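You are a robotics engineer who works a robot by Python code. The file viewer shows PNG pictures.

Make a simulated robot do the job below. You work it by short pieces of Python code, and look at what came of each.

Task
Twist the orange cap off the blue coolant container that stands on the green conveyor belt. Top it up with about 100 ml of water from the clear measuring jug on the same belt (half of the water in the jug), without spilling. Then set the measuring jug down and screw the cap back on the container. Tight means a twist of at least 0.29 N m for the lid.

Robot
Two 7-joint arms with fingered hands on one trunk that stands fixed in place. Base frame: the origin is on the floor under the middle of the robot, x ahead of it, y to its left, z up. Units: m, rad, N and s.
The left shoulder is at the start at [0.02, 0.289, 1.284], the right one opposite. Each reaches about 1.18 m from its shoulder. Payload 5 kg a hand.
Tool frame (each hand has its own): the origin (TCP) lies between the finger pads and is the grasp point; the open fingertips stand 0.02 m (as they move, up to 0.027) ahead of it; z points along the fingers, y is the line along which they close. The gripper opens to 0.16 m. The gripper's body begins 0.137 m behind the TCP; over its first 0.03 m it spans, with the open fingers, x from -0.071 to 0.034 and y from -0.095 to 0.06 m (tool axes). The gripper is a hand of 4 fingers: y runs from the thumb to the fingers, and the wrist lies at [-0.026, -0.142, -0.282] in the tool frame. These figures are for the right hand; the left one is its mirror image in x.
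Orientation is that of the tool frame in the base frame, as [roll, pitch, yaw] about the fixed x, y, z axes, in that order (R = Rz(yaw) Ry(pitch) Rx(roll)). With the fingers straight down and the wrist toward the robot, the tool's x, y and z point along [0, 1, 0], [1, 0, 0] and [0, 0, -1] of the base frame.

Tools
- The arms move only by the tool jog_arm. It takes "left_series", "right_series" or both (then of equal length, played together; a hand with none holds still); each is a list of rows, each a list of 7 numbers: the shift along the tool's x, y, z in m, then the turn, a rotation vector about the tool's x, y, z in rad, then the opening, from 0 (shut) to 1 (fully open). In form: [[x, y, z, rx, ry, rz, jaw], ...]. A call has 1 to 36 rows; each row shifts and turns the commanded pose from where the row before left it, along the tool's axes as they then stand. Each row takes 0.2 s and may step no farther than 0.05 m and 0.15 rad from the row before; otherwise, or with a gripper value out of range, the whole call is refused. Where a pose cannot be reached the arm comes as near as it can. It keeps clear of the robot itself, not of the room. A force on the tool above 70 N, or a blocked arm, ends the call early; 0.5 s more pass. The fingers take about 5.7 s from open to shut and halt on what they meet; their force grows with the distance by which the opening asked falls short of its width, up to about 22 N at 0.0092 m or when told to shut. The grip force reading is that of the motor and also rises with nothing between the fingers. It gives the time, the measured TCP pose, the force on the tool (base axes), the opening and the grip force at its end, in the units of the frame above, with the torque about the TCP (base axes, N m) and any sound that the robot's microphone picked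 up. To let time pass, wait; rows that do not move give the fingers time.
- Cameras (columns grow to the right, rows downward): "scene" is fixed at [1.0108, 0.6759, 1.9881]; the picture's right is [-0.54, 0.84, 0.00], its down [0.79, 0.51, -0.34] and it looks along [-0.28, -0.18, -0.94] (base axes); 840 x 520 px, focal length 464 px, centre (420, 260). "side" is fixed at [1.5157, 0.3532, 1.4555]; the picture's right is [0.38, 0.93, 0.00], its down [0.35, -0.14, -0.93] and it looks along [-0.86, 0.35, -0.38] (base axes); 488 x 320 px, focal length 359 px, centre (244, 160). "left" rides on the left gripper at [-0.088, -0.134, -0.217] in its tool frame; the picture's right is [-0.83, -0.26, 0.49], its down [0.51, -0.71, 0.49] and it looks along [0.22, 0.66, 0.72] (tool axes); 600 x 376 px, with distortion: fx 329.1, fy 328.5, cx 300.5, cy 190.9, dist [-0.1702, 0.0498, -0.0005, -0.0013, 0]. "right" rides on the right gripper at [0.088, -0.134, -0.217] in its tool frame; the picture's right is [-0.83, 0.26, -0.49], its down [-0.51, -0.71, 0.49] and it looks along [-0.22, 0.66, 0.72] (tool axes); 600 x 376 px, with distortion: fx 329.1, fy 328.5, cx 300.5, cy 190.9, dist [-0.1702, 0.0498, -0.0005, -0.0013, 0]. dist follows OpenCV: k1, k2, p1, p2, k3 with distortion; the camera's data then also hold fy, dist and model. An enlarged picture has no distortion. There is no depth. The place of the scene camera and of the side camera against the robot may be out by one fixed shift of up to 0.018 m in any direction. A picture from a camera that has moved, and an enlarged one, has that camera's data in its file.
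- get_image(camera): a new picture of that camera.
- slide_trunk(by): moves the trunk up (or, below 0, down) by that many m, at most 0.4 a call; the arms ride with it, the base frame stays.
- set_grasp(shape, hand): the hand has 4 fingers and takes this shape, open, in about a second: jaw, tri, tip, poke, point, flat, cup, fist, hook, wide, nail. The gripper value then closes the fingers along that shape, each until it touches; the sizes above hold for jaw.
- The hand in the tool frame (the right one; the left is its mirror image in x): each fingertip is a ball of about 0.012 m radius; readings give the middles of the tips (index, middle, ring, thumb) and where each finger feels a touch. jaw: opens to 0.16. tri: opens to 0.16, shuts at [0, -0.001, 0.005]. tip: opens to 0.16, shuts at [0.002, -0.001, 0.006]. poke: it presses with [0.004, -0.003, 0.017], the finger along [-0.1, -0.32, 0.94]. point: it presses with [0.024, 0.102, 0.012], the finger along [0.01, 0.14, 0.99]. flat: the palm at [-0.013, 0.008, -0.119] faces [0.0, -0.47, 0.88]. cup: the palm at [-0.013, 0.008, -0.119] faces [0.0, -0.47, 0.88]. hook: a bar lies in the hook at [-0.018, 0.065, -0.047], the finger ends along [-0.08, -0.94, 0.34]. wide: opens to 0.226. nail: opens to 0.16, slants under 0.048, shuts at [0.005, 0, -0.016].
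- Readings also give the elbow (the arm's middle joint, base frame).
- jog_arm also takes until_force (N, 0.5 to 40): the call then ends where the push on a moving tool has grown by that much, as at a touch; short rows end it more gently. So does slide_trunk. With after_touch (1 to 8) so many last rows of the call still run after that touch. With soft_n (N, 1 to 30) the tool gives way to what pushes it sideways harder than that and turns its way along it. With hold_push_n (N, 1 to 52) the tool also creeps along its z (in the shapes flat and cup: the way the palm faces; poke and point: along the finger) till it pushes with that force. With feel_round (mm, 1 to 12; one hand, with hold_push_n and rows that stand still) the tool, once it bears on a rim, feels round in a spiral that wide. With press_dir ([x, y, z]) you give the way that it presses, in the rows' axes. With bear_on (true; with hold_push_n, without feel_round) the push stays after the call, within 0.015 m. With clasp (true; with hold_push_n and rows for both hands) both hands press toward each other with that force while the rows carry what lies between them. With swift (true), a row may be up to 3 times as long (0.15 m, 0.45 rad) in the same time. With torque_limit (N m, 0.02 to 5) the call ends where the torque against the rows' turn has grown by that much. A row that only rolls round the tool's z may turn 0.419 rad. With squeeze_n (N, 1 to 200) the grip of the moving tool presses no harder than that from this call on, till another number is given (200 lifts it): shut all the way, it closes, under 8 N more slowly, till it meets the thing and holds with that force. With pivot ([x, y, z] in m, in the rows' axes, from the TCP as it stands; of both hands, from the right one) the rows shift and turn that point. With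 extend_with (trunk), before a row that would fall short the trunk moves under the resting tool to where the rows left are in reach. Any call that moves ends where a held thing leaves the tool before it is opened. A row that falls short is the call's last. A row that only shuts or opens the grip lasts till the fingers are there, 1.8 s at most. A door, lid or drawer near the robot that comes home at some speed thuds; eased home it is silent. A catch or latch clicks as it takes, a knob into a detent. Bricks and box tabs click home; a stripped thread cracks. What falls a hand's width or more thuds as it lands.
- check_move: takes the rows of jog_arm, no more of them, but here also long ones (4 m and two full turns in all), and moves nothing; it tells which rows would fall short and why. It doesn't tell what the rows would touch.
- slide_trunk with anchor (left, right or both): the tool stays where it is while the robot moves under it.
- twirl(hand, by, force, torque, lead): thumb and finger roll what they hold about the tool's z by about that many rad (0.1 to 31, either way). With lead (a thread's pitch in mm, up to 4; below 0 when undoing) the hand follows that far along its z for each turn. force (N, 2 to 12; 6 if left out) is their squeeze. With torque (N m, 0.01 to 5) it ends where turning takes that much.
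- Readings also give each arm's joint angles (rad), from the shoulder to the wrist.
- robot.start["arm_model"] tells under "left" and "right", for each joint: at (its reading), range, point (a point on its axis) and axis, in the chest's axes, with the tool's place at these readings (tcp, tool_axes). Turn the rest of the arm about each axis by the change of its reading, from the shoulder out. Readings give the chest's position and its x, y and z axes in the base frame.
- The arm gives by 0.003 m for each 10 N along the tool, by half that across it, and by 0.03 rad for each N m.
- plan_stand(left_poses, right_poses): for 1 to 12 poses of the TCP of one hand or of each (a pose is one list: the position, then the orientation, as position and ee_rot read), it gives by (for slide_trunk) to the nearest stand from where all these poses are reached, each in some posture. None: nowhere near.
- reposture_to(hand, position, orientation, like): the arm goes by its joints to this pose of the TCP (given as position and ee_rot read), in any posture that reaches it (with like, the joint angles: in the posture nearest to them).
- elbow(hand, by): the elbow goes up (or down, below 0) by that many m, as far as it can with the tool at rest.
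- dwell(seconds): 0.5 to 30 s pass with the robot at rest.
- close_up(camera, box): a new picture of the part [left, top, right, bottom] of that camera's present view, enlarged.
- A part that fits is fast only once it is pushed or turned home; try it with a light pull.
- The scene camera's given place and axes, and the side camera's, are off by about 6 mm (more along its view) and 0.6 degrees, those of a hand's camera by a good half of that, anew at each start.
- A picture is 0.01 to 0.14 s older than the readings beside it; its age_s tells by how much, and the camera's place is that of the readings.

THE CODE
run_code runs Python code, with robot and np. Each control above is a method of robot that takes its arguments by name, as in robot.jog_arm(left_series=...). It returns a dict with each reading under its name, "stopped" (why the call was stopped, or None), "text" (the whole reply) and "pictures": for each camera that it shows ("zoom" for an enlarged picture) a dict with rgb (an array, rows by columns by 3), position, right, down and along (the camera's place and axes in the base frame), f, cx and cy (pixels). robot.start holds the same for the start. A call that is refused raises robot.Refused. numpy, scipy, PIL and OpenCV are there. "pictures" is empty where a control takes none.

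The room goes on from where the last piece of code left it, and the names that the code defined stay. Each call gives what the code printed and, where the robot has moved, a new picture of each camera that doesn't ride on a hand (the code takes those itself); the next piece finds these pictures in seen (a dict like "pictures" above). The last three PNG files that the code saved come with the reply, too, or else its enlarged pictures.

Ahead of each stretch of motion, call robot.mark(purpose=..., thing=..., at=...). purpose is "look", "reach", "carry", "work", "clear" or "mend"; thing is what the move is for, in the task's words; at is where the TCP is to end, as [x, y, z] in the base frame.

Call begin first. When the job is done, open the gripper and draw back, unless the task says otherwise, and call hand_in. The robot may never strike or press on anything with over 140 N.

Request:
begin()

```text
The code runs in /workdir/runs/start0.
t: 0.0
left_position: [0.4843, 0.6359, 1.2922]
left_ee_rot: [-3.139, 0.001, 1.572]
left_force: [-0.3, -0.2, 0.5]
left_wrist_torque: [0.02, -0.04, -0.01]
left_finger_gap: 0.1595
left_grip_force: 0.0
left_shape: jaw
left_fingertips: [[-0.0109, 0.0903, 0.0055], [0.0189, 0.0918, 0.0052], [0.0479, 0.0931, 0.0006], [-0.0002, -0.0934, 0.0031]]
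left_joint angles: [2.604, -0.138, -1.297, 1.871, -1.883, 1.264, 1.51]
left_elbow: [0.2557, 0.2609, 1.6626]
right_position: [0.5937, 0.0843, 1.2744]
right_ee_rot: [-3.14, 0.001, 1.571]
right_force: [-0.1, 0.0, 0.2]
right_wrist_torque: [0.0, 0.0, -0.02]
right_finger_gap: 0.1598
right_grip_force: 0.0
right_shape: jaw
right_fingertips: [[0.0106, 0.0914, 0.0057], [-0.0189, 0.0923, 0.0057], [-0.0481, 0.0937, 0.0002], [0.0002, -0.0927, 0.0033]]
right_joint angles: [2.471, 0.166, 1.204, 1.731, 1.777, 1.218, -1.658]
right_elbow: [0.3072, -0.3315, 1.6261]
trunk travel left (down, up): [-0.286, 0.404]
chest position: [0.0077, 0.0034, 1.2834]
chest axes: [[1.0, 0.0004, -0.0062], [-0.0004, 1.0, -0.0027], [0.0062, 0.0027, 1.0]]
at 0 s; pictures: scene, side
```

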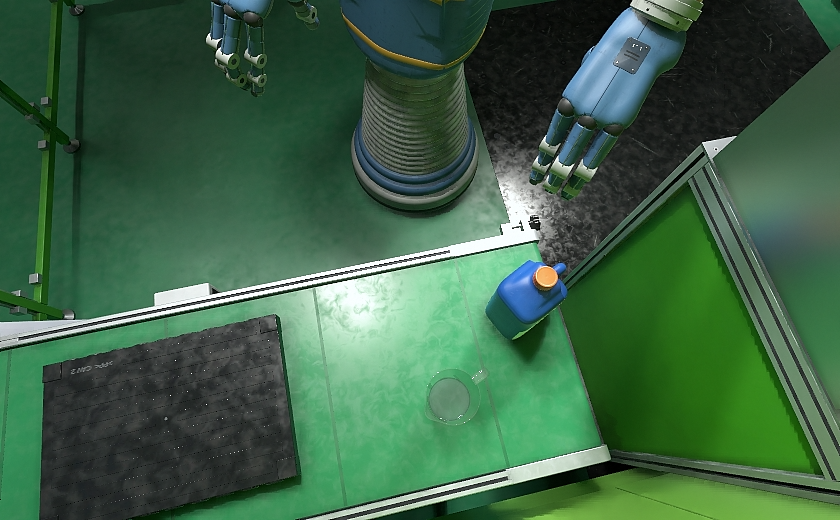

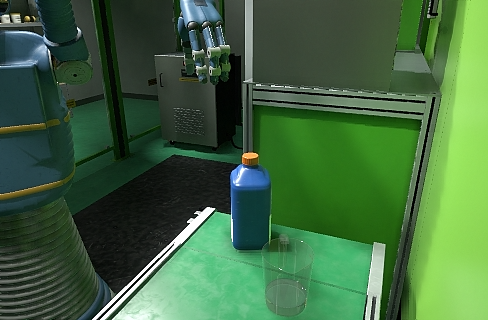

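```python
from PIL import Image
import json
print(robot.start.keys())
print(json.dumps(robot.start['arm_model'],default=lambda o: np.asarray(o).tolist()))
for k,p in robot.start['pictures'].items():
    print(k,{a:(b if a!='rgb' else b.shape) for a,b in p.items()})
def save(p,name): Image.fromarray(np.asarray(p['rgb']).astype(np.uint8)).save(name)
z1=robot.close_up(camera='scene',box=[400,230,620,450]); print(z1['text'])
print({a:(b if a!='rgb' else b.shape) for a,b in z1['pictures']['zoom'].items()})
z2=robot.close_up(camera='side',box=[190,140,370,320])
save(z1['pictures']['zoom'],'a.png');save(z2['pictures']['zoom'],'b.png')
l=robot.get_image(camera='left'); r=robot.get_image(camera='right')
Image.fromarray(np.vstack([l['pictures']['left']['rgb'],r['pictures']['right']['rgb']])).save('c.png')
```

```text
dict_keys(['stopped', 'text', 't', 'left_position', 'left_ee_rot', 'left_force', 'left_wrist_torque', 'left_finger_gap', 'left_grip_force', 'left_shape', 'left_fingertips', 'left_joint angles', 'left_elbow', 'right_position', 'right_ee_rot', 'right_force', 'right_wrist_torque', 'right_finger_gap', 'right_grip_force', 'right_shape', 'right_fingertips', 'right_joint angles', 'right_elbow', 'trunk travel left (down, up)', 'chest position', 'chest axes', 'pictures', 'arm_model'])
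{"left": {"at": [2.60386, -0.13858, -1.29695, 1.87134, -1.88321, 1.26292, 1.50919], "range": [[-1.15192, 2.96706], [-0.40143, 2.56563], [-2.56563, 2.56563], [0.03491, 2.51327], [-2.86234, 2.86234], [-2.00713, 2.00713], [-3.00197, 3.00197]], "point": [[0.012, 0.2047, 0.0016], [0.012, 0.2856, 0.0018], [0.0794, 0.2667, 0.1163], [0.2469, 0.2558, 0.3827], [0.2849, 0.3867, 0.3749], [0.3238, 0.6541, 0.2986], [0.3574, 0.6543, 0.2551]], "axis": [[0.0, -1.0, -0.0027], [-0.862, -0.0014, 0.5068], [-0.502, 0.1404, -0.8534], [-0.811, 0.2665, 0.5209], [-0.1385, -0.9524, 0.2717], [-0.7902, -0.0591, -0.61], [-0.6109, -0.0036, 0.7917]], "slides": [false, false, false, false, false, false, false], "tcp": [0.4695, 0.6289, 0.0182], "tool_axes": [[-0.0003, 1.0, 0.0043], [0.9999, 0.0002, 0.0115], [0.0115, 0.0043, -0.9999]]}, "right": {"at": [2.47226, 0.16528, 1.20445, 1.73119, 1.77692, 1.21789, -1.65754], "range": [[-1.15192, 2.96706], [-0.40143, 2.56563], [-2.56563, 2.56563], [0.03491, 2.51327], [-2.86234, 2.86234], [-2.00713, 2.00713], [-3.00197, 3.00197]], "point": [[0.0121, -0.2118, 0.0004], [0.0121, -0.2926, 0.0002], [0.0935, -0.3149, 0.1044], [0.2967, -0.3352, 0.3443], [0.3558, -0.2121, 0.3413], [0.433, 0.0506, 0.2796], [0.4666, 0.0508, 0.236]], "axis": [[0.0, -1.0, -0.0027], [0.788, 0.0017, -0.6156], [0.6072, -0.1666, 0.7769], [-0.6995, 0.3516, 0.6221], [0.275, 0.936, -0.2198], [-0.7888, 0.089, -0.6082], [0.6109, 0.0038, -0.7917]], "slides": [false, false, false, false, false, false, false], "tcp": [0.5787, 0.0783, -0.0006], "tool_axes": [[-0.0004, 1.0, 0.0045], [0.9999, 0.0004, 0.0114], [0.0114, 0.0045, -0.9999]]}}
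scene {'position': array([1.0108, 0.6759, 1.9881]), 'right': array([-0.5414,  0.8408,  0.    ]), 'down': array([ 0.7919,  0.5099, -0.3359]), 'along': array([-0.2824, -0.1818, -0.9419]), 'f': 463.5, 'cx': 420.0, 'cy': 260.0, 'age_s': 0.094, 'rgb': (520, 840, 3)}
right {'position': array([0.4609, 0.1735, 1.4911]), 'right': array([ 0.2589, -0.8334,  0.4883]), 'down': array([-0.7093, -0.5072, -0.4894]), 'along': array([ 0.6555, -0.2197, -0.7225]), 'f': 329.1, 'cx': 300.5, 'cy': 190.9, 'fy': 328.5, 'dist': array([-0.1702,  0.0498, -0.0005, -0.0013,  0.    ]), 'model': 'radial', 'age_s': 0.045, 'rgb': (376, 600, 3)}
left {'position': array([0.3525, 0.5481, 1.5079]), 'right': array([-0.2586, -0.8358, -0.4843]), 'down': array([-0.7098,  0.5045, -0.4915]), 'along': array([ 0.6552,  0.2167, -0.7238]), 'f': 329.1, 'cx': 300.5, 'cy': 190.9, 'fy': 328.5, 'dist': array([-0.1702,  0.0498, -0.0005, -0.0013,  0.    ]), 'model': 'radial', 'age_s': 0.034, 'rgb': (376, 600, 3)}
side {'position': array([1.5157, 0.3532, 1.4555]), 'right': array([0.3787, 0.9255, 0.    ]), 'down': array([ 0.351 , -0.1436, -0.9253]), 'along': array([-0.8564,  0.3504, -0.3792]), 'f': 358.8, 'cx': 244.0, 'cy': 160.0, 'age_s': 0.088, 'rgb': (320, 488, 3)}
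2.36 times; it has an f, cx and cy of its own
{'position': array([1.0108, 0.6759, 1.9881]), 'right': array([-0.5414,  0.8408,  0.    ]), 'down': array([ 0.7919,  0.5099, -0.3359]), 'along': array([-0.2824, -0.1818, -0.9419]), 'f': 1095.5, 'cx': 207.3, 'cy': 70.9, 'age_s': 0.094, 'rgb': (520, 840, 3)}
at 0 s; pictures: a.png, b.png, c.png
```

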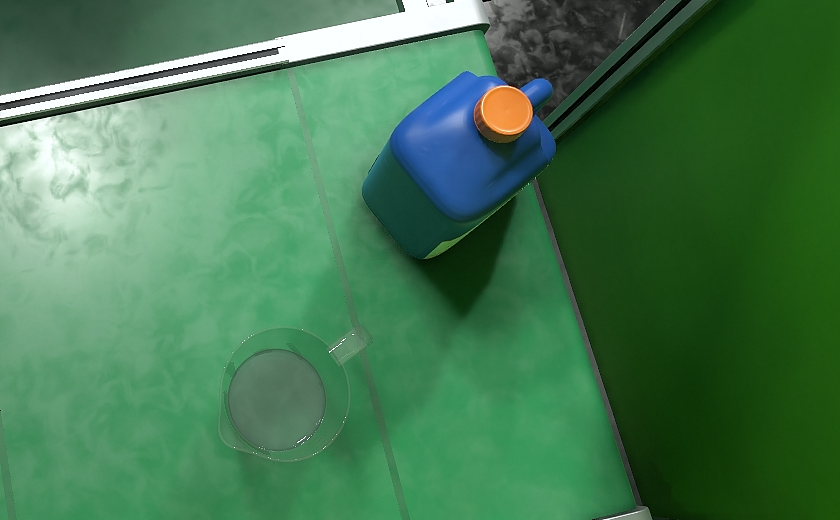

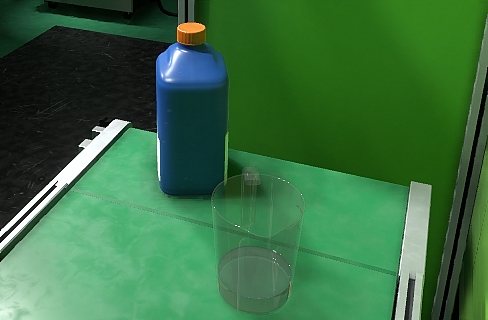

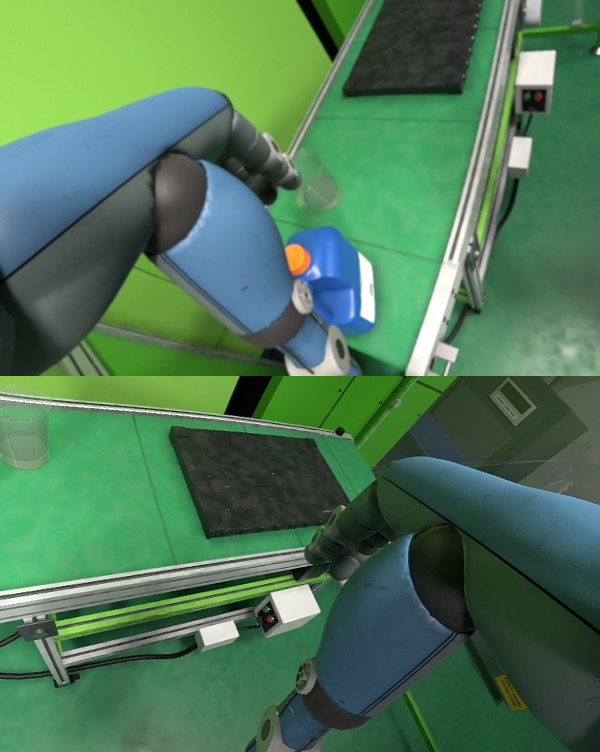

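```python
import cv2
from scipy.spatial.transform import Rotation as Rot
def zoom(cam,box):
    z=robot.close_up(camera=cam,box=box); return z['pictures']['zoom']
def info(p): print({a:(b if a!='rgb' else b.shape) for a,b in p.items()})
def up(p,name,k=2):
    im=Image.fromarray(np.asarray(p['rgb']).astype(np.uint8)); im=im.resize((int(im.width*k),int(im.height*k)),Image.BICUBIC); im.save(name)
A=zoom('scene',[460,250,610,345]); save(A,'a.png'); info(A)
B=zoom('side',[170,145,335,255]); up(B,'b.png'); info(B)
C=zoom('left',[240,215,440,340]); up(C,'c.png',1.5); info(C)
```

```text
{'position': array([1.0108, 0.6759, 1.9881]), 'right': array([-0.5414,  0.8408,  0.    ]), 'down': array([ 0.7919,  0.5099, -0.3359]), 'along': array([-0.2824, -0.1818, -0.9419]), 'f': 2537.0, 'cx': -209.5, 'cy': 54.7, 'age_s': 0.094, 'rgb': (520, 840, 3)}
{'position': array([1.5157, 0.3532, 1.4555]), 'right': array([0.3787, 0.9255, 0.    ]), 'down': array([ 0.351 , -0.1436, -0.9253]), 'along': array([-0.8564,  0.3504, -0.3792]), 'f': 1043.9, 'cx': 219.3, 'cy': 43.6, 'age_s': 0.088, 'rgb': (320, 488, 3)}
{'position': array([0.3525, 0.5481, 1.5079]), 'right': array([-0.2586, -0.8358, -0.4843]), 'down': array([-0.7098,  0.5045, -0.4915]), 'along': array([ 0.6552,  0.2167, -0.7238]), 'f': 911.1, 'cx': 179.7, 'cy': -67.4, 'age_s': 0.034, 'rgb': (377, 600, 3)}
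at 0 s; pictures: a.png, b.png, c.png
```

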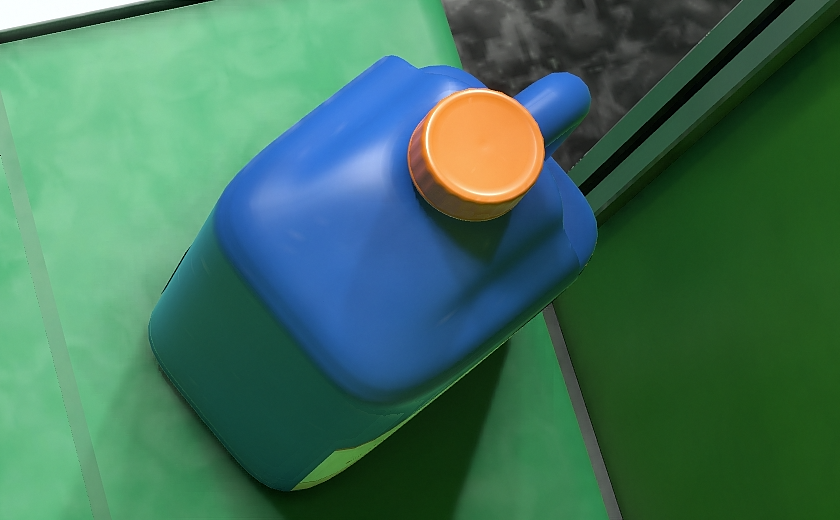

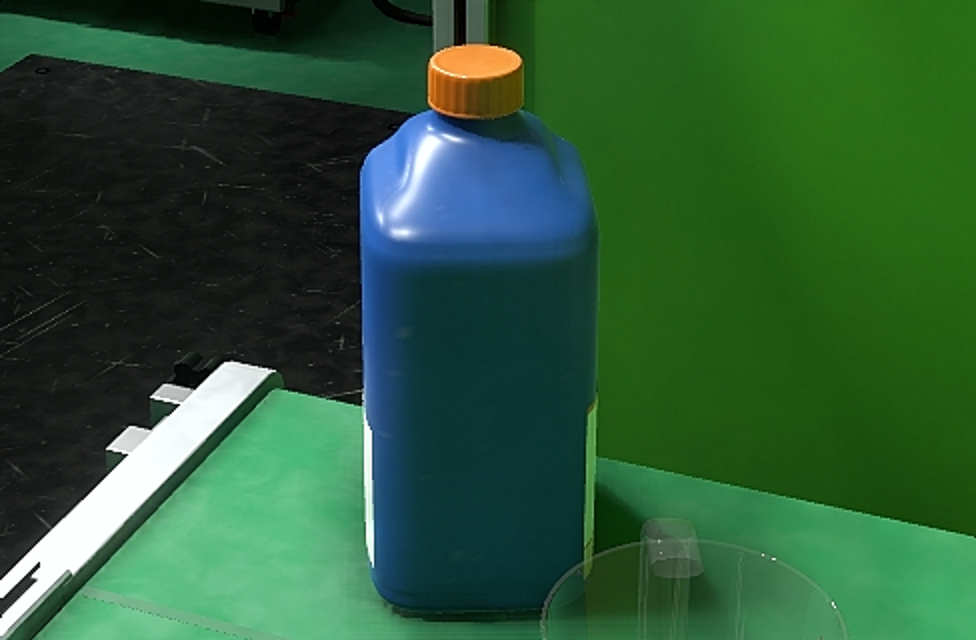

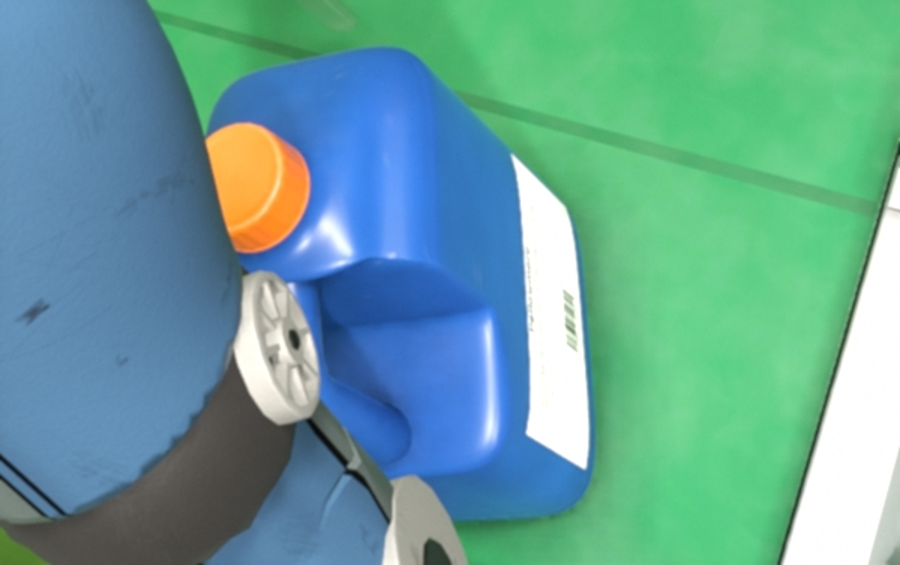

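```python
D=zoom('scene',[395,355,520,435]); save(D,'a.png'); info(D)
E=zoom('side',[220,230,357,320]); up(E,'b.png'); info(E)
F=zoom('right',[0,0,160,100]); up(F,'c.png',1.5); info(F)
```

```text
{'position': array([1.0108, 0.6759, 1.9881]), 'right': array([-0.5414,  0.8408,  0.    ]), 'down': array([ 0.7919,  0.5099, -0.3359]), 'along': array([-0.2824, -0.1818, -0.9419]), 'f': 3012.7, 'cx': 176.2, 'cy': -617.5, 'age_s': 0.094, 'rgb': (520, 840, 3)}
{'position': array([1.5157, 0.3532, 1.4555]), 'right': array([0.3787, 0.9255, 0.    ]), 'down': array([ 0.351 , -0.1436, -0.9253]), 'along': array([-0.8564,  0.3504, -0.3792]), 'f': 1275.9, 'cx': 85.8, 'cy': -248.9, 'age_s': 0.088, 'rgb': (320, 488, 3)}
{'position': array([0.4609, 0.1735, 1.4911]), 'right': array([ 0.2589, -0.8334,  0.4883]), 'down': array([-0.7093, -0.5072, -0.4894]), 'along': array([ 0.6555, -0.2197, -0.7225]), 'f': 973.3, 'cx': 1033.0, 'cy': 657.8, 'age_s': 0.045, 'rgb': (377, 600, 3)}
at 0 s; pictures: a.png, b.png, c.png
```

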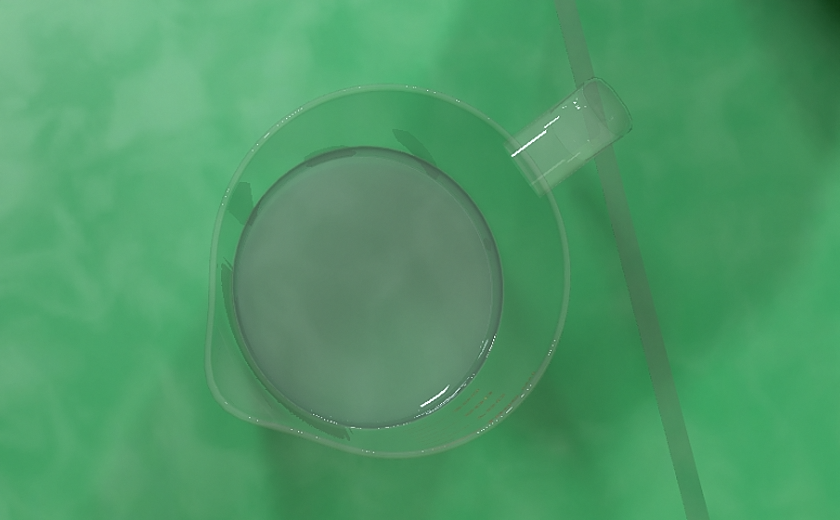

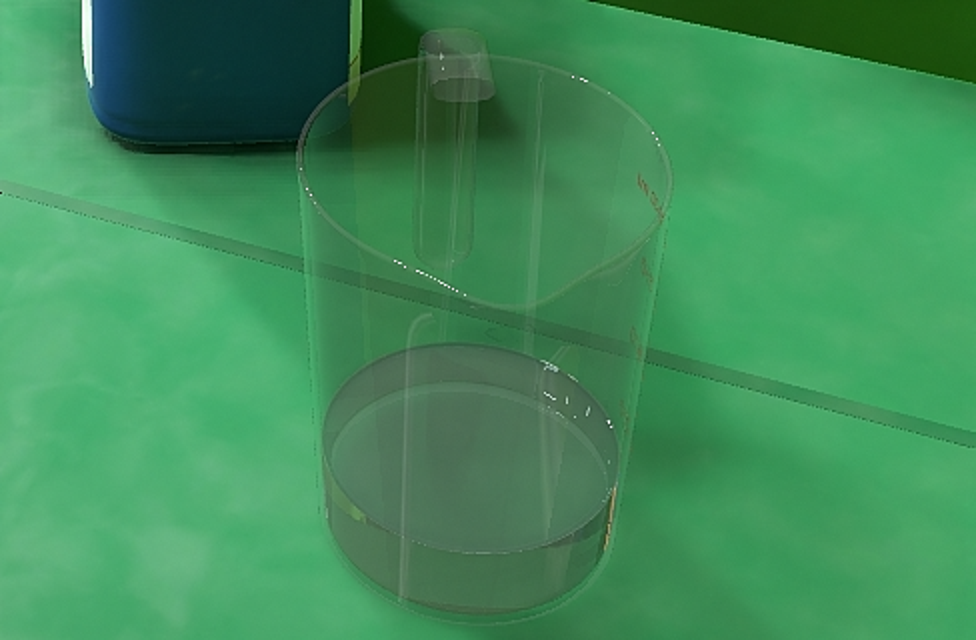

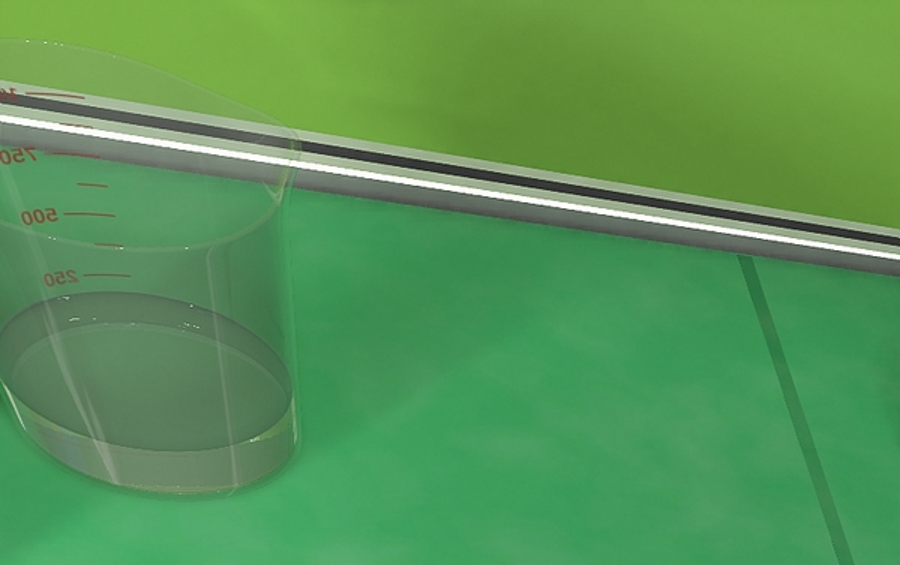

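```python
np.set_printoptions(precision=4,suppress=True,linewidth=160)
def ray(p,u,v):
    if 'dist' in p and p['dist'] is not None:
        K=np.array([[p['f'],0,p['cx']],[0,p['fy'],p['cy']],[0,0,1.]])
        x,y=cv2.undistortPoints(np.array([[[u,v]]],float),K,np.array(p['dist']))[0,0]
    else:
        x=(u-p['cx'])/p['f']; y=(v-p['cy'])/p['f']
    d=np.array(p['along'])+x*np.array(p['right'])+y*np.array(p['down'])
    return np.array(p['position']),d/np.linalg.norm(d)
def tri(*rs):
    M=np.zeros((3,3));b=np.zeros(3)
    for o,d in rs:
        P=np.eye(3)-np.outer(d,d);M+=P;b+=P@o
    x=np.linalg.solve(M,b)
    return x,[float(np.linalg.norm(np.cross(x-o,d)).round(4)) for o,d in rs]
def onz(p,u,v,z):
    o,d=ray(p,u,v); return o+d*(z-o[2])/d[2]
def proj(p,X):
    X=np.atleast_2d(X)-np.array(p['position'])
    c=np.stack([X@p['right'],X@p['down'],X@p['along']],1)
    if 'dist' in p and p['dist'] is not None:
        K=np.array([[p['f'],0,p['cx']],[0,p['fy'],p['cy']],[0,0,1.]])
        return cv2.projectPoints(c,np.zeros(3),np.zeros(3),K,np.array(p['dist']))[0][:,0]
    return np.stack([p['cx']+p['f']*c[:,0]/c[:,2],p['cy']+p['f']*c[:,1]/c[:,2]],1)
print('cap',tri(ray(A,483,146),ray(B,238,30.5)))
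print('cap A,C',tri(ray(A,483,146),ray(C,232/1.5,172/1.5)))
print('cap B,C',tri(ray(B,238,30.5),ray(C,232/1.5,172/1.5)))
print('spout',tri(ray(D,220,404),ray(E,518/2,308/2)))
print('spout DF',tri(ray(D,220,404),ray(F,299/1.5,140/1.5)))
print('water c',tri(ray(D,368,288),ray(E,471/2,448/2)))
print('water c DF',tri(ray(D,368,288),ray(F,143/1.5,370/1.5)))
print('water c EF',tri(ray(E,471/2,448/2),ray(F,143/1.5,370/1.5)))
print('handle end',tri(ray(D,612,105),ray(E,452/2,35/2)))
S=robot.start['pictures']
print('belt corner',tri(ray(z1['pictures']['zoom'],487,30),ray(B,277/2,388/2)))
print('rail corner',tri(ray(S['scene'],607,446),ray(z2['pictures']['zoom'],411,183)))
```

```text
cap (array([0.6246, 0.7387, 1.0717]), [0.0007, 0.0007])
cap A,C (array([0.629 , 0.7344, 1.0769]), [0.0048, 0.0048])
cap B,C (array([0.6324, 0.7327, 1.0745]), [0.002, 0.002])
spout (array([0.9895, 0.6794, 0.9467]), [0.0003, 0.0003])
spout DF (array([0.9925, 0.6757, 0.949 ]), [0.0046, 0.0046])
water c (array([0.9236, 0.7044, 0.829 ]), [0.0009, 0.0009])
water c DF (array([0.9255, 0.7018, 0.8398]), [0.0022, 0.0022])
water c EF (array([0.9298, 0.7025, 0.8355]), [0.0008, 0.0008])
handle end (array([0.8342, 0.7406, 0.9296]), [0.0005, 0.0005])
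belt corner (array([0.4279, 0.6917, 0.787 ]), [0.0023, 0.0023])
rail corner (array([0.8086, 1.076 , 0.7984]), [0.0001, 0.0001])
at 0 s; pictures: none, as the robot has not moved
```

```python
from scipy.optimize import least_squares
def circfit(obs,x0):
    def res(x):
        r=[]
        for p,pts in obs:
            for u,v in pts:
                X=onz(p,u,v,x[2]); r.append(np.hypot(*(X[:2]-x[:2]))-x[3])
        return r
    s=least_squares(res,x0); return s.x,np.abs(s.fun).max()
rimD=[(390,85),(300,107),(240,168),(214,230),(460,104),(555,205),(569,275),(555,345),(510,412),(400,457)]
rimE=[(u/2,v/2) for u,v in [(298,160),(330,93),(400,62),(490,56),(580,77),(655,133),(673,180),(312,203),(400,263)]]
print('rim',circfit([(D,rimD),(E,rimE)],[.92,.70,.94,.06]))
wD=[(233,288),(368,147),(503,288),(368,428),(272,190),(463,188),(463,388),(272,385)]
wE=[(u/2,v/2) for u,v in [(324,435),(450,343),(618,460),(490,553),(370,363),(560,368),(370,518),(580,530)]]
print('water',circfit([(D,wD),(E,wE)],[.92,.70,.83,.05]))
for z in (0.79,0.795,0.80,0.805):
    print(z,'jug bottom front',onz(E,478/2,622/2,z), 'inner',onz(E,478/2,611/2,z))
    print('  cont bottom front',onz(B,395/2,611/2,z),onz(B,560/2,615/2,z),onz(A,165,378,z),onz(A,262,484,z))
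print('label corner', tri(ray(A,293,487),ray(B,584/2,578/2)),tri(ray(A,335,450),ray(B,587/2,412/2)))
print('label corner L', tri(ray(C,568/1.5,209/1.5),ray(B,374/2,568/2)),tri(ray(C,511/1.5,154/1.5),ray(B,371/2,431/2)))
for u,v in [(218,215),(385,58),(597,235),(385,405),(245,290),(340,385)]:
    print((u,v),onz(A,u,v,1.0))
for u,v in [(0,350),(540,241),(607,446),(300,517),(275,316),(300,483),(45,365)]:
    print((u,v),onz(S['scene'],u,v,0.8))
G=zoom('scene',[480,0,840,330]); save(G,'a.png')
H=zoom('side',[160,0,488,215]); up(H,'b.png')
I=zoom('left',[150,60,600,376]); up(I,'c.png',1.6)
```

```text
rim (array([0.9231, 0.7038, 0.9468, 0.0595]), np.float64(0.0011969369891998288))
water (array([0.9231, 0.7043, 0.831 , 0.0498]), np.float64(0.0017653883401202233))
0.79 jug bottom front [0.959  0.6909 0.79  ] inner [0.9548 0.6932 0.79  ]
  cont bottom front [0.6707 0.6744 0.79  ] [0.7063 0.7525 0.79  ] [0.6927 0.6848 0.79  ] [0.7121 0.7488 0.79  ]
0.795 jug bottom front [0.9632 0.6884 0.795 ] inner [0.9591 0.6906 0.795 ]
  cont bottom front [0.677 0.672 0.795] [0.7124 0.7495 0.795 ] [0.6941 0.6847 0.795 ] [0.7133 0.7485 0.795 ]
0.8 jug bottom front [0.9673 0.6859 0.8   ] inner [0.9633 0.6881 0.8   ]
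  cont bottom front [0.6834 0.6696 0.8   ] [0.7185 0.7465 0.8   ] [0.6954 0.6847 0.8   ] [0.7146 0.7482 0.8   ]
0.805 jug bottom front [0.9715 0.6833 0.805 ] inner [0.9675 0.6855 0.805 ]
  cont bottom front [0.6897 0.6671 0.805 ] [0.7246 0.7435 0.805 ] [0.6967 0.6847 0.805 ] [0.7158 0.7479 0.805 ]
label corner (array([0.7124, 0.7612, 0.8149]), [0.0014, 0.0014]) (array([0.7137, 0.7605, 0.9141]), [0.0003, 0.0003])
label corner L (array([0.6727, 0.6594, 0.821 ]), [0.0028, 0.0028]) (array([0.6733, 0.6596, 0.903 ]), [0.0019, 0.0019])
(218, 215) [0.6788 0.6678 1.    ]
(385, 58) [0.5827 0.6926 1.    ]
(597, 235) [0.6034 0.8004 1.    ]
(385, 405) [0.7109 0.7615 1.    ]
(245, 290) [0.7001 0.6923 1.    ]
(340, 385) [0.7135 0.7428 1.    ]
(0, 350) [ 1.4378 -0.3206  0.8   ]
(540, 241) [0.4283 0.6951 0.8   ]
(607, 446) [0.8088 1.0754 0.8   ]
(300, 517) [1.3234 0.5529 0.8   ]
(275, 316) [0.9898 0.2125 0.8   ]
(300, 483) [1.2679 0.5099 0.8   ]
(45, 365) [ 1.4018 -0.1954  0.8   ]
at 0 s; pictures: a.png, b.png, c.png
```

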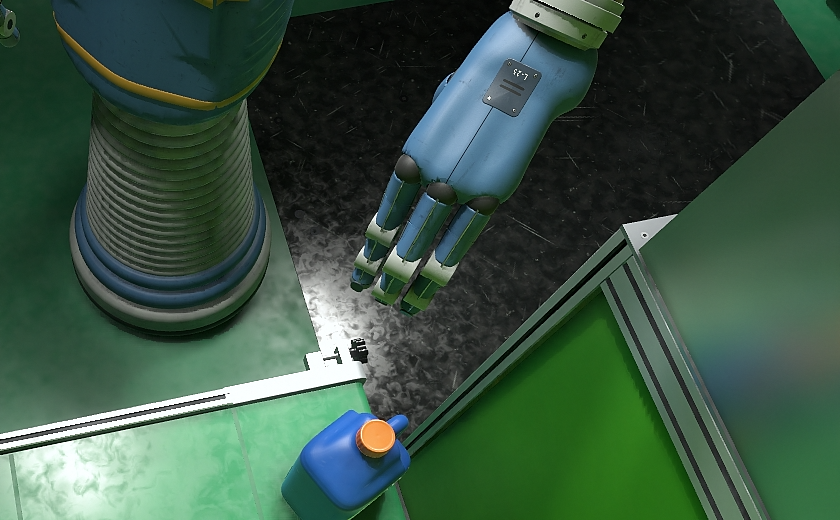

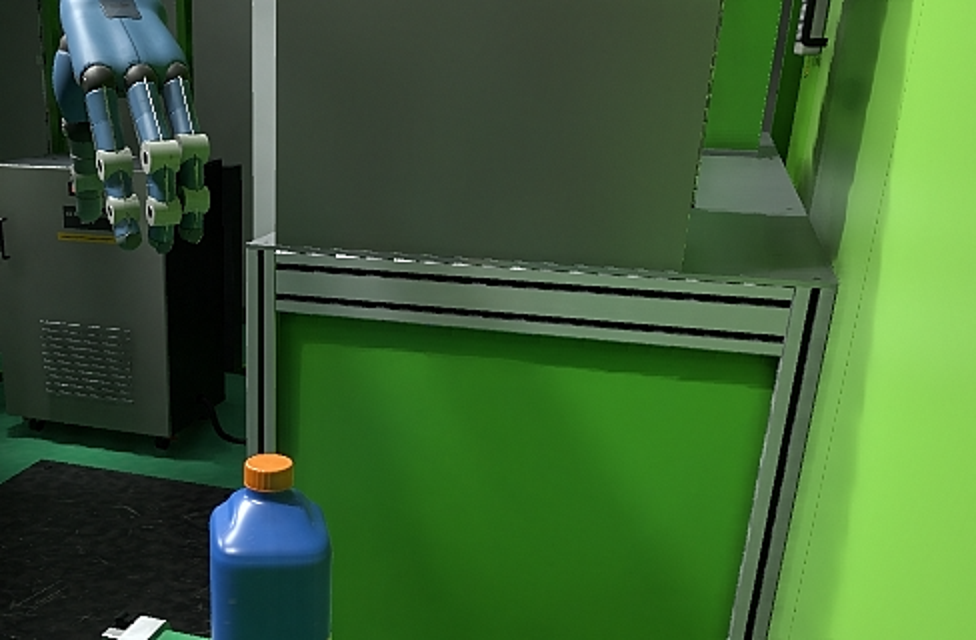

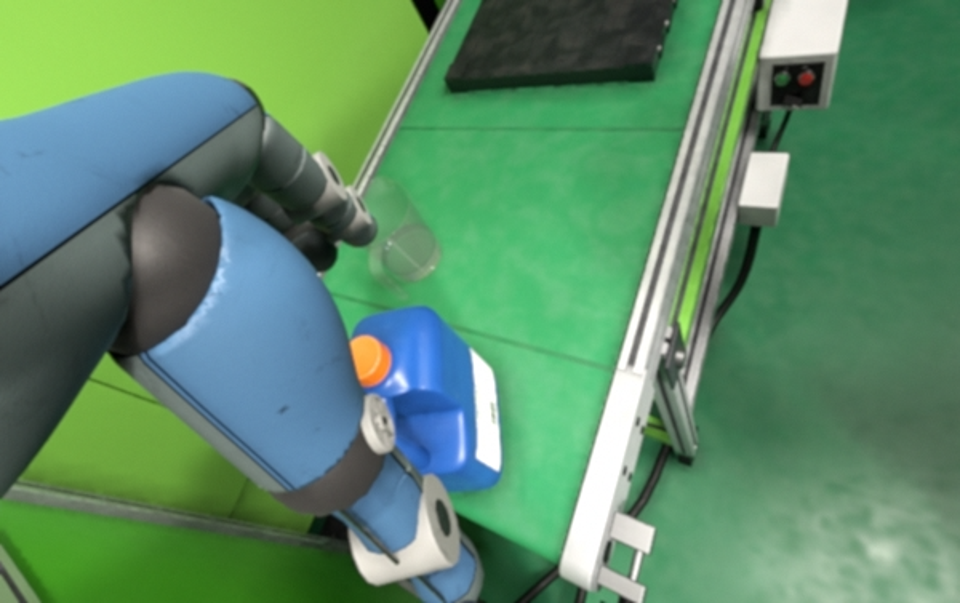

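```python
print('machine corner',tri(ray(G,623,226),ray(H,247/2,243/2)))
mc,_=tri(ray(G,623,226),ray(H,247/2,243/2))
print('right corner',onz(H,835/2,285/2,mc[2]), 'panel edges',onz(H,277/2,246/2,mc[2]),onz(H,685/2,273/2,mc[2]),onz(H,770/2,150/2,mc[2]))
print('panel corner',tri(ray(G,601,287),ray(H,277/2,312/2)))
# fingertip check of the fixed cameras
st=robot.start
def RR(e): return Rot.from_euler('xyz',e).as_matrix()
for h in ('left','right'):
    tips=np.array(st[h+'_position'])+np.array(st[h+'_fingertips'])@RR(st[h+'_ee_rot']).T
    print(h,tips); print(proj(S['scene'],tips),proj(S['side'],tips))
def mark_pts(p,pts,k=2,rad=None,col=(255,0,0),im=None):
    if im is None: im=cv2.resize(np.ascontiguousarray(p['rgb']).astype(np.uint8),None,fx=k,fy=k,interpolation=cv2.INTER_CUBIC)
    for X in np.atleast_2d(pts):
        u,v=proj(p,X)[0]
        r=1 if rad is None else int(rad*p['f']/((X-p['position'])@p['along'])*k)
        cv2.circle(im,(int(round(u*k)),int(round(v*k))),r,col,1)
    return im
tl=np.array(st['left_position'])+np.array(st['left_fingertips'])@RR(st['left_ee_rot']).T
tr=np.array(st['right_position'])+np.array(st['right_fingertips'])@RR(st['right_ee_rot']).T
Z=zoom('scene',[500,130,630,210]); Image.fromarray(mark_pts(Z,tl,1,0.012)).save('a.png')
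Z=zoom('side',[160,35,250,95]); Image.fromarray(mark_pts(Z,tl,2,0.012)).save('b.png')
Z=zoom('scene',[170,0,350,111]); Image.fromarray(mark_pts(Z,tr,1,0.012)).save('c.png')
```

```text
machine corner (array([0.2843, 0.855 , 1.2213]), [0.0018, 0.0018])
right corner [0.7358 1.321  1.2213] panel edges [0.315  0.88   1.2213] [0.6301 1.2226 1.2213] [-0.371   2.3992  1.2213]
panel corner (array([0.3099, 0.885 , 1.1377]), [0.0017, 0.0017])
left [[0.5746 0.6251 1.2865]
 [0.5761 0.6549 1.2867]
 [0.5773 0.6839 1.2913]
 [0.3909 0.6356 1.2893]]
[[533.0296 180.7393]
 [548.1899 189.7047]
 [563.9597 197.314 ]
 [586.3761 107.3941]] [[205.0661  80.84  ]
 [215.7897  80.101 ]
 [225.9884  77.7951]
 [191.5092  70.2036]]
right [[0.6851 0.0949 1.2685]
 [0.686  0.0654 1.2686]
 [0.6874 0.0362 1.2741]
 [0.501  0.0845 1.2712]]
[[254.7145  94.5433]
 [242.3525  87.9521]
 [228.9623  79.6668]
 [309.3338  27.678 ]] [[-43.1525 117.7444]
 [-62.0578 119.441 ]
 [-82.5136 118.3892]
 [-24.8641  97.5238]]
at 0 s; pictures: a.png, b.png, c.png
```

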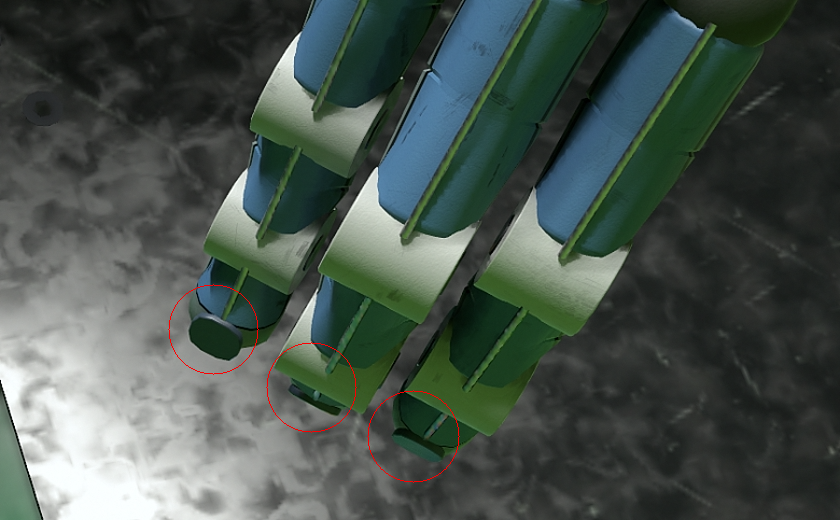

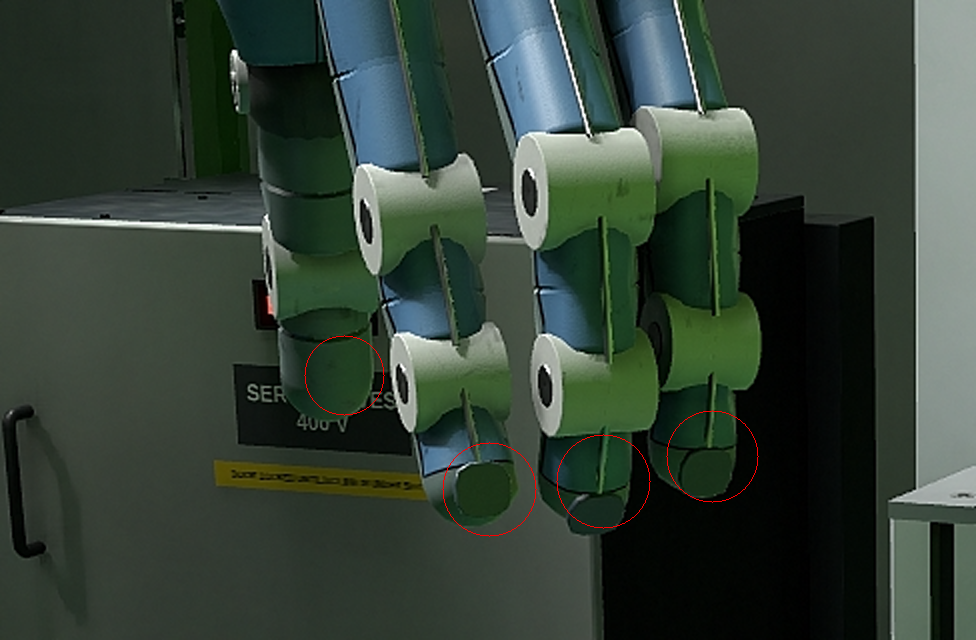

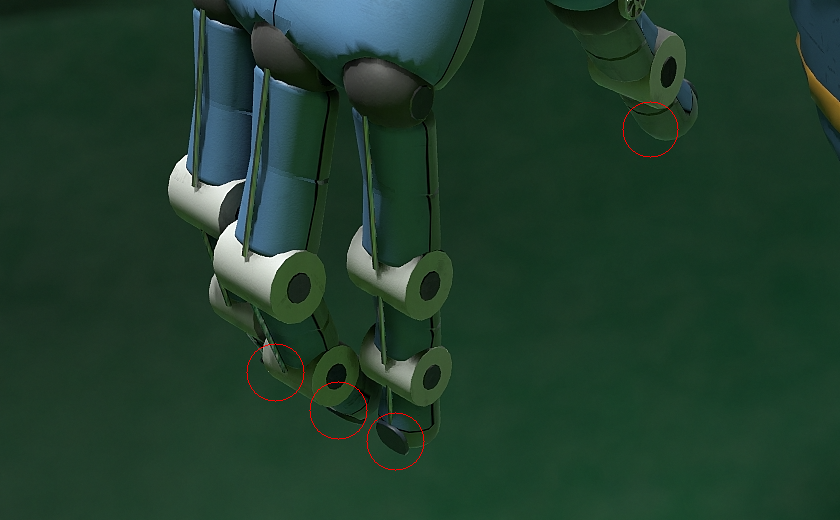

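```python
AM=st['arm_model']
last=dict(st)
def fk(h,q,s=None,dz=0):
    s=s or last
    m=AM[h]; R=np.eye(3); t=np.zeros(3); pts=[]
    for i in range(7):
        p=np.array(m['point'][i]); a=np.array(m['axis'][i]); a=a/np.linalg.norm(a)
        pts.append(R@p+t)
        Ri=Rot.from_rotvec(a*(q[i]-m['at'][i])).as_matrix()
        t=R@(p-Ri@p)+t; R=R@Ri
    Cx=np.array(s['chest axes']).T; c=np.array(s['chest position'])+[0,0,dz]
    return Cx@(R@np.array(m['tcp'])+t)+c, Cx@R@np.array(m['tool_axes']).T, np.array(pts)@Cx.T+c
print(fk('left',st['left_joint angles']))
R0=np.array([[0,1,0],[1,0,0],[0,0,-1.]]).T
def Rz(a): return Rot.from_rotvec([0,0,np.radians(a)]).as_matrix()
def Rdown(psi): return Rz(psi)@R0
def eul(R): return Rot.from_matrix(R).as_euler('xyz').tolist()
# right hand onto the container?
for az in (60,80,100,110):
  for P in ([0.625,0.72,0.93],[0.62,0.70,0.93],[0.68,0.68,0.95]):
    z=np.array([np.cos(np.radians(az)),np.sin(np.radians(az)),0]); x=np.array([0,0,1.]); y=np.cross(z,x)
    r=robot.plan_stand(right_poses=[P+eul(np.stack([x,y,z],1))]); print(az,P,r['text'])
for psi in range(-240,150,30):
    r=robot.plan_stand(left_poses=[[0.63,0.736,1.07]+eul(Rdown(psi))]); print(psi,r['text'])
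```

```text
(array([0.4771, 0.6324, 1.2971]), array([[-0.0009,  1.    ,  0.0058],
       [ 1.    ,  0.0008,  0.    ],
       [ 0.    ,  0.0058, -1.    ]]), array([[0.0196, 0.2081, 1.2844],
       [0.0196, 0.289 , 1.2844],
       [0.0877, 0.2705, 1.3985],
       [0.2568, 0.2606, 1.6639],
       [0.2947, 0.3915, 1.6555],
       [0.333 , 0.6587, 1.5782],
       [0.3664, 0.6587, 1.5345]]))
solution.py:74: UserWarning: Gimbal lock detected. Setting third angle to zero since it is not possible to uniquely determine all angles.
60 [0.625, 0.72, 0.93] by: None
60 [0.62, 0.7, 0.93] by: None
60 [0.68, 0.68, 0.95] by: None
80 [0.625, 0.72, 0.93] by: None
80 [0.62, 0.7, 0.93] by: None
80 [0.68, 0.68, 0.95] by: None
100 [0.625, 0.72, 0.93] by: None
100 [0.62, 0.7, 0.93] by: None
100 [0.68, 0.68, 0.95] by: None
110 [0.625, 0.72, 0.93] by: None
110 [0.62, 0.7, 0.93] by: None
110 [0.68, 0.68, 0.95] by: None
-240 by: 0.0
-210 by: 0.0
-180 by: None
-150 by: None
-120 by: None
-90 by: None
-60 by: 0.0
-30 by: 0.0
0 by: 0.0
30 by: 0.0
60 by: 0.0
90 by: 0.0
120 by: 0.0
at 0 s; pictures: scene, side
```

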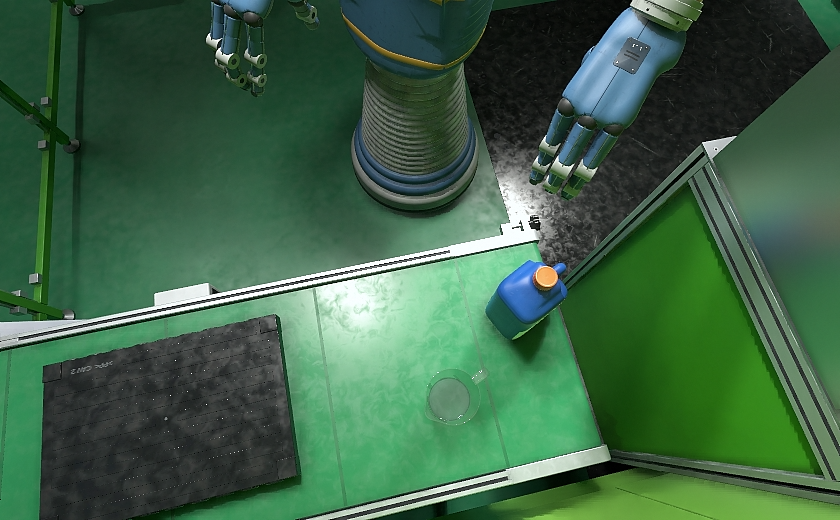

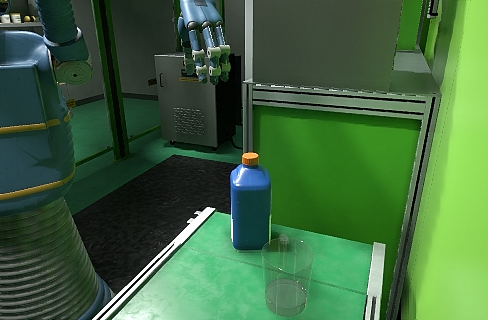

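```python
import warnings; warnings.filterwarnings('ignore')
from scipy.spatial.transform import Slerp
def pose(h='left',s=None):
    s=s or last; return np.array(s[h+'_position']),RR(s[h+'_ee_rot'])
def rows_from(P,R,poses):
    rows=[]
    for (Q,T,j) in poses:
        rows.append([*map(float,R.T@(np.array(Q)-P)),*map(float,Rot.from_matrix(R.T@T).as_rotvec()),float(j)]); P,R=np.array(Q),T
    return rows
def line(P,R,Q,T,j,ds=0.04,da=0.13,n=None,j0=None):
    P=np.array(P,float);Q=np.array(Q,float); rv=Rot.from_matrix(R.T@T).as_rotvec()
    n=n or max(1,int(np.ceil(max(np.linalg.norm(Q-P)/ds,np.linalg.norm(rv)/da))))
    return [(P+(Q-P)*k/n,R@Rot.from_rotvec(rv*k/n).as_matrix(),j if j0 is None else j0+(j-j0)*k/n) for k in range(1,n+1)]
P,R=pose()
c=np.array([0.63,0.736,1.07])
ps=[(c+[0,0,.05],Rdown(-60),1),(c,Rdown(-60),1)]+[(c,Rdown(a),1) for a in range(-50,181,10)]
r=robot.check_move(left_series=rows_from(P,R,ps)); print(r)
ps=[(c+[0,0,.05],Rdown(-50),1),(c,Rdown(-50),1)]+[(c,Rdown(a),1) for a in range(-55,-100,-5)]
r=robot.check_move(left_series=rows_from(P,R,ps)); print(r['text'])
def Rside(az,pitch):
    # left hand, index up, approach azimuth az, pitched down
    a,p=np.radians(az),np.radians(pitch)
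    z=np.array([np.cos(a)*np.cos(p),np.sin(a)*np.cos(p),-np.sin(p)]); y=np.array([-np.sin(a),np.cos(a),0]); return np.stack([np.cross(y,z),y,z],1)
for az in (-20,-10,0,10,20,30,45,60):
    print(az,[ (pt,robot.plan_stand(left_poses=[[0.927,0.703,0.895]+eul(Rside(az,pt))])['by']) for pt in (1,15,30,40,50,60,75,89)])
```

```text
{'stopped': None, 'text': 'left hand would fall short: row 16, 17, 18, 19, 20, 21, 22, 23, 24, 25, 26 (row 16: joint 7 at its end (1 is at the shoulder); short by 0.0 m and 0.105 rad; the last pose is in reach with the trunk moved by 0.05 m; with extend_with the robot looks for a place from which the rows are in reach)\nleft fingertips at the last pose, as now bent (base frame): [[0.54, 0.746, 1.066], [0.538, 0.716, 1.065], [0.537, 0.687, 1.071], [0.724, 0.735, 1.069]]', 'left hand would fall short': 'row 16, 17, 18, 19, 20, 21, 22, 23, 24, 25, 26 (row 16: joint 7 at its end (1 is at the shoulder); short by 0.0 m and 0.105 rad; the last pose is in reach with the trunk moved by 0.05 m; with extend_with the robot looks for a place from which the rows are in reach)', 'left fingertips at the last pose, as now bent (base frame)': [[0.54, 0.746, 1.066], [0.538, 0.716, 1.065], [0.537, 0.687, 1.071], [0.724, 0.735, 1.069]], 'pictures': {}}
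left hand would fall short: row 11 (row 11: joint 6 at its end (1 is at the shoulder); short by 0.002 m and 0.122 rad; no clear posture reaches the last pose from here; it does with the tool turned by [0.175, -0.192, 0.0] rad about the base axes; with extend_with the robot looks for a place from which the rows are in reach)
left fingertips at the last pose, as now bent (base frame): [[0.612, 0.645, 1.066], [0.641, 0.641, 1.065], [0.67, 0.638, 1.072], [0.639, 0.827, 1.069]]
-20 [(1, -0.2), (15, -0.2), (30, -0.2), (40, -0.2), (50, -0.1), (60, -0.1), (75, None), (89, None)]
-10 [(1, -0.2), (15, -0.2), (30, -0.2), (40, -0.2), (50, -0.1), (60, -0.1), (75, None), (89, None)]
0 [(1, -0.2), (15, -0.2), (30, -0.2), (40, -0.2), (50, -0.1), (60, -0.1), (75, None), (89, None)]
10 [(1, -0.2), (15, -0.2), (30, -0.2), (40, -0.2), (50, -0.1), (60, -0.1), (75, None), (89, None)]
20 [(1, -0.2), (15, -0.2), (30, -0.2), (40, -0.2), (50, -0.1), (60, None), (75, None), (89, None)]
30 [(1, -0.2), (15, -0.2), (30, -0.2), (40, -0.2), (50, None), (60, None), (75, None), (89, None)]
45 [(1, None), (15, None), (30, None), (40, None), (50, None), (60, None), (75, None), (89, None)]
60 [(1, None), (15, None), (30, None), (40, None), (50, None), (60, None), (75, None), (89, None)]
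at 0 s; pictures: scene, side
```

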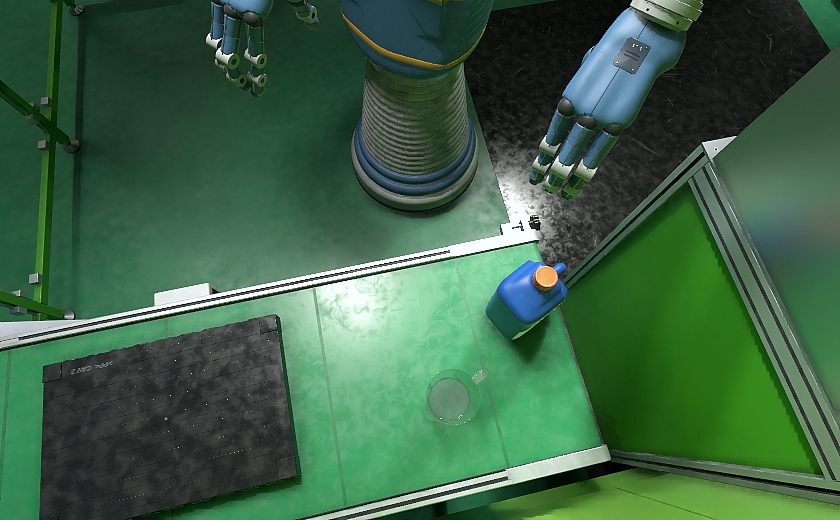

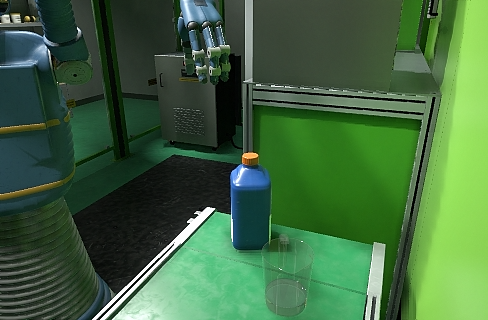

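```python
lim=np.array(AM['left']['range'])
def ik(P,R,q0,dz=0,w=0.02,s=None):
    def res(q):
        p,r,_=fk('left',q,s=s,dz=dz)
        mid=(q-lim.mean(1))/(np.diff(lim,axis=1)[:,0]/2)
        return np.r_[(p-P)*3,Rot.from_matrix(r.T@R).as_rotvec(),w*(q-q0),0.01*mid**8]
    so=least_squares(res,np.clip(q0,lim[:,0]+1e-3,lim[:,1]-1e-3),bounds=(lim[:,0],lim[:,1]),max_nfev=40)
    return so.x,np.linalg.norm(so.fun[:3])/3,np.linalg.norm(so.fun[3:6])
def track(ps,q,dzs,every=3):
    for i,((Q,T,j),dz) in enumerate(zip(ps,dzs)):
        q,e1,e2=ik(Q,T,q,dz)
        if i%every==0 or i==len(ps)-1:
            pts=fk('left',q,dz=dz)[2]; print(i,np.round(Q,3),np.round(q,2),round(e1,3),round(e2,3),'elb',pts[3].round(2),'wr',pts[5].round(2))
    return q
# jug volume model
def vol(tilt,r0=0.0475,r1=0.058,Hh=0.139,lip=0.070,head=0.0):
    t=np.radians(tilt); zs=np.linspace(0,Hh,1500); r=r0+(r1-r0)*zs/Hh
    # height of a point = z cos t - x sin t
    L=Hh*np.cos(t)-lip*np.sin(t)+head
    x0=np.clip((zs*np.cos(t)-L)/np.sin(t)/r,-1,1)
    return np.trapezoid(r*r*(np.arccos(x0)-x0*np.sqrt(1-x0*x0)),zs)*1e6
for t in range(50,82,2): print(t,round(vol(t)),round(vol(t,lip=0.058)),end=' | ')
print()
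q=np.array(st['left_joint angles'])
ps=line(P,R,c,Rdown(0),1); q=track(ps,q,[0]*len(ps),10)
cp=np.array([0.76,0.52,0.825])
ps=line(c,Rdown(0),cp,Rdown(40),1); q=track(ps,q,np.linspace(0,-.2,len(ps)),10)
g=np.array([0.927,0.703,0.895])
for pt in (45,35):
    print('pitch',pt)
    ps=line(cp+[0,0,.1],Rdown(40),g+[0,0,.1],Rside(-15,pt),1)+line(g+[0,0,.1],Rside(-15,pt),g,Rside(-15,pt),1); q2=track(ps,q,[-.2]*len(ps))
```

```text
50 453 577 | 52 406 536 | 54 360 492 | 56 315 448 | 58 273 404 | 60 232 361 | 62 195 319 | 64 160 279 | 66 127 242 | 68 98 206 | 70 72 172 | 72 49 140 | 74 30 111 | 76 15 84 | 78 5 59 | 80 0 38 | 
0 [0.503 0.648 1.264] [ 2.55 -0.09 -1.26  1.84 -1.83  1.23  1.49] 0.0 0.0 elb [0.28 0.28 1.65] wr [0.36 0.67 1.55]
7 [0.63  0.736 1.07 ] [ 2.21  0.19 -1.04  1.53 -1.59  1.04  1.42] 0.0 0.0 elb [0.38 0.4  1.53] wr [0.49 0.76 1.35]
0 [0.644 0.712 1.043] [ 2.18  0.14 -1.    1.59 -1.51  0.96  1.44] 0.0 0.0 elb [0.39 0.38 1.52] wr [0.5  0.73 1.32]
8 [0.76  0.52  0.825] [ 2.15 -0.33 -0.79  1.65 -1.8   0.43  2.62] 0.0 0.001 elb [0.4  0.17 1.3 ] wr [0.63 0.45 1.11]
pitch 45
0 [0.781 0.543 0.934] [ 2.23 -0.31 -0.89  1.58 -1.93  0.57  2.81] 0.0 0.001 elb [0.38 0.18 1.33] wr [0.64 0.48 1.21]
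3 [0.844 0.611 0.96 ] [ 2.19 -0.16 -0.92  1.45 -1.72  0.52  2.92] 0.0 0.001 elb [0.4  0.24 1.32] wr [0.65 0.55 1.2 ]
6 [0.906 0.68  0.986] [ 2.18  0.02 -0.81  1.32 -1.56  0.36  3.  ] 0.003 0.019 elb [0.4  0.32 1.32] wr [0.66 0.61 1.18]
9 [0.927 0.703 0.928] [ 2.15  0.16 -0.6   1.24 -1.4   0.17  2.81] 0.0 0.0 elb [0.4  0.38 1.3 ] wr [0.68 0.62 1.11]
10 [0.927 0.703 0.895] [ 2.08  0.14 -0.65  1.25 -1.18  0.22  2.66] 0.0 0.001 elb [0.42 0.37 1.28] wr [0.68 0.62 1.08]
pitch 35
0 [0.779 0.54  0.933] [ 2.25 -0.3  -0.87  1.59 -1.91  0.55  2.78] 0.0 0.001 elb [0.37 0.18 1.34] wr [0.63 0.48 1.21]
3 [0.834 0.601 0.956] [ 2.28 -0.11 -0.79  1.53 -1.65  0.43  2.73] 0.0 0.0 elb [0.38 0.26 1.36] wr [0.63 0.55 1.19]
6 [0.89  0.662 0.979] [ 2.25  0.05 -0.72  1.43 -1.23  0.34  2.57] 0.0 0.0 elb [0.38 0.33 1.35] wr [0.64 0.6  1.16]
9 [0.927 0.703 0.962] [ 2.12  0.09 -0.75  1.34 -0.81  0.38  2.46] 0.0 0.0 elb [0.41 0.35 1.29] wr [0.65 0.63 1.1 ]
11 [0.927 0.703 0.895] [ 1.99  0.07 -0.78  1.33 -0.62  0.45  2.37] 0.0 0.0 elb [0.43 0.35 1.24] wr [0.65 0.63 1.04]
at 0 s; pictures: none, as the robot has not moved
```

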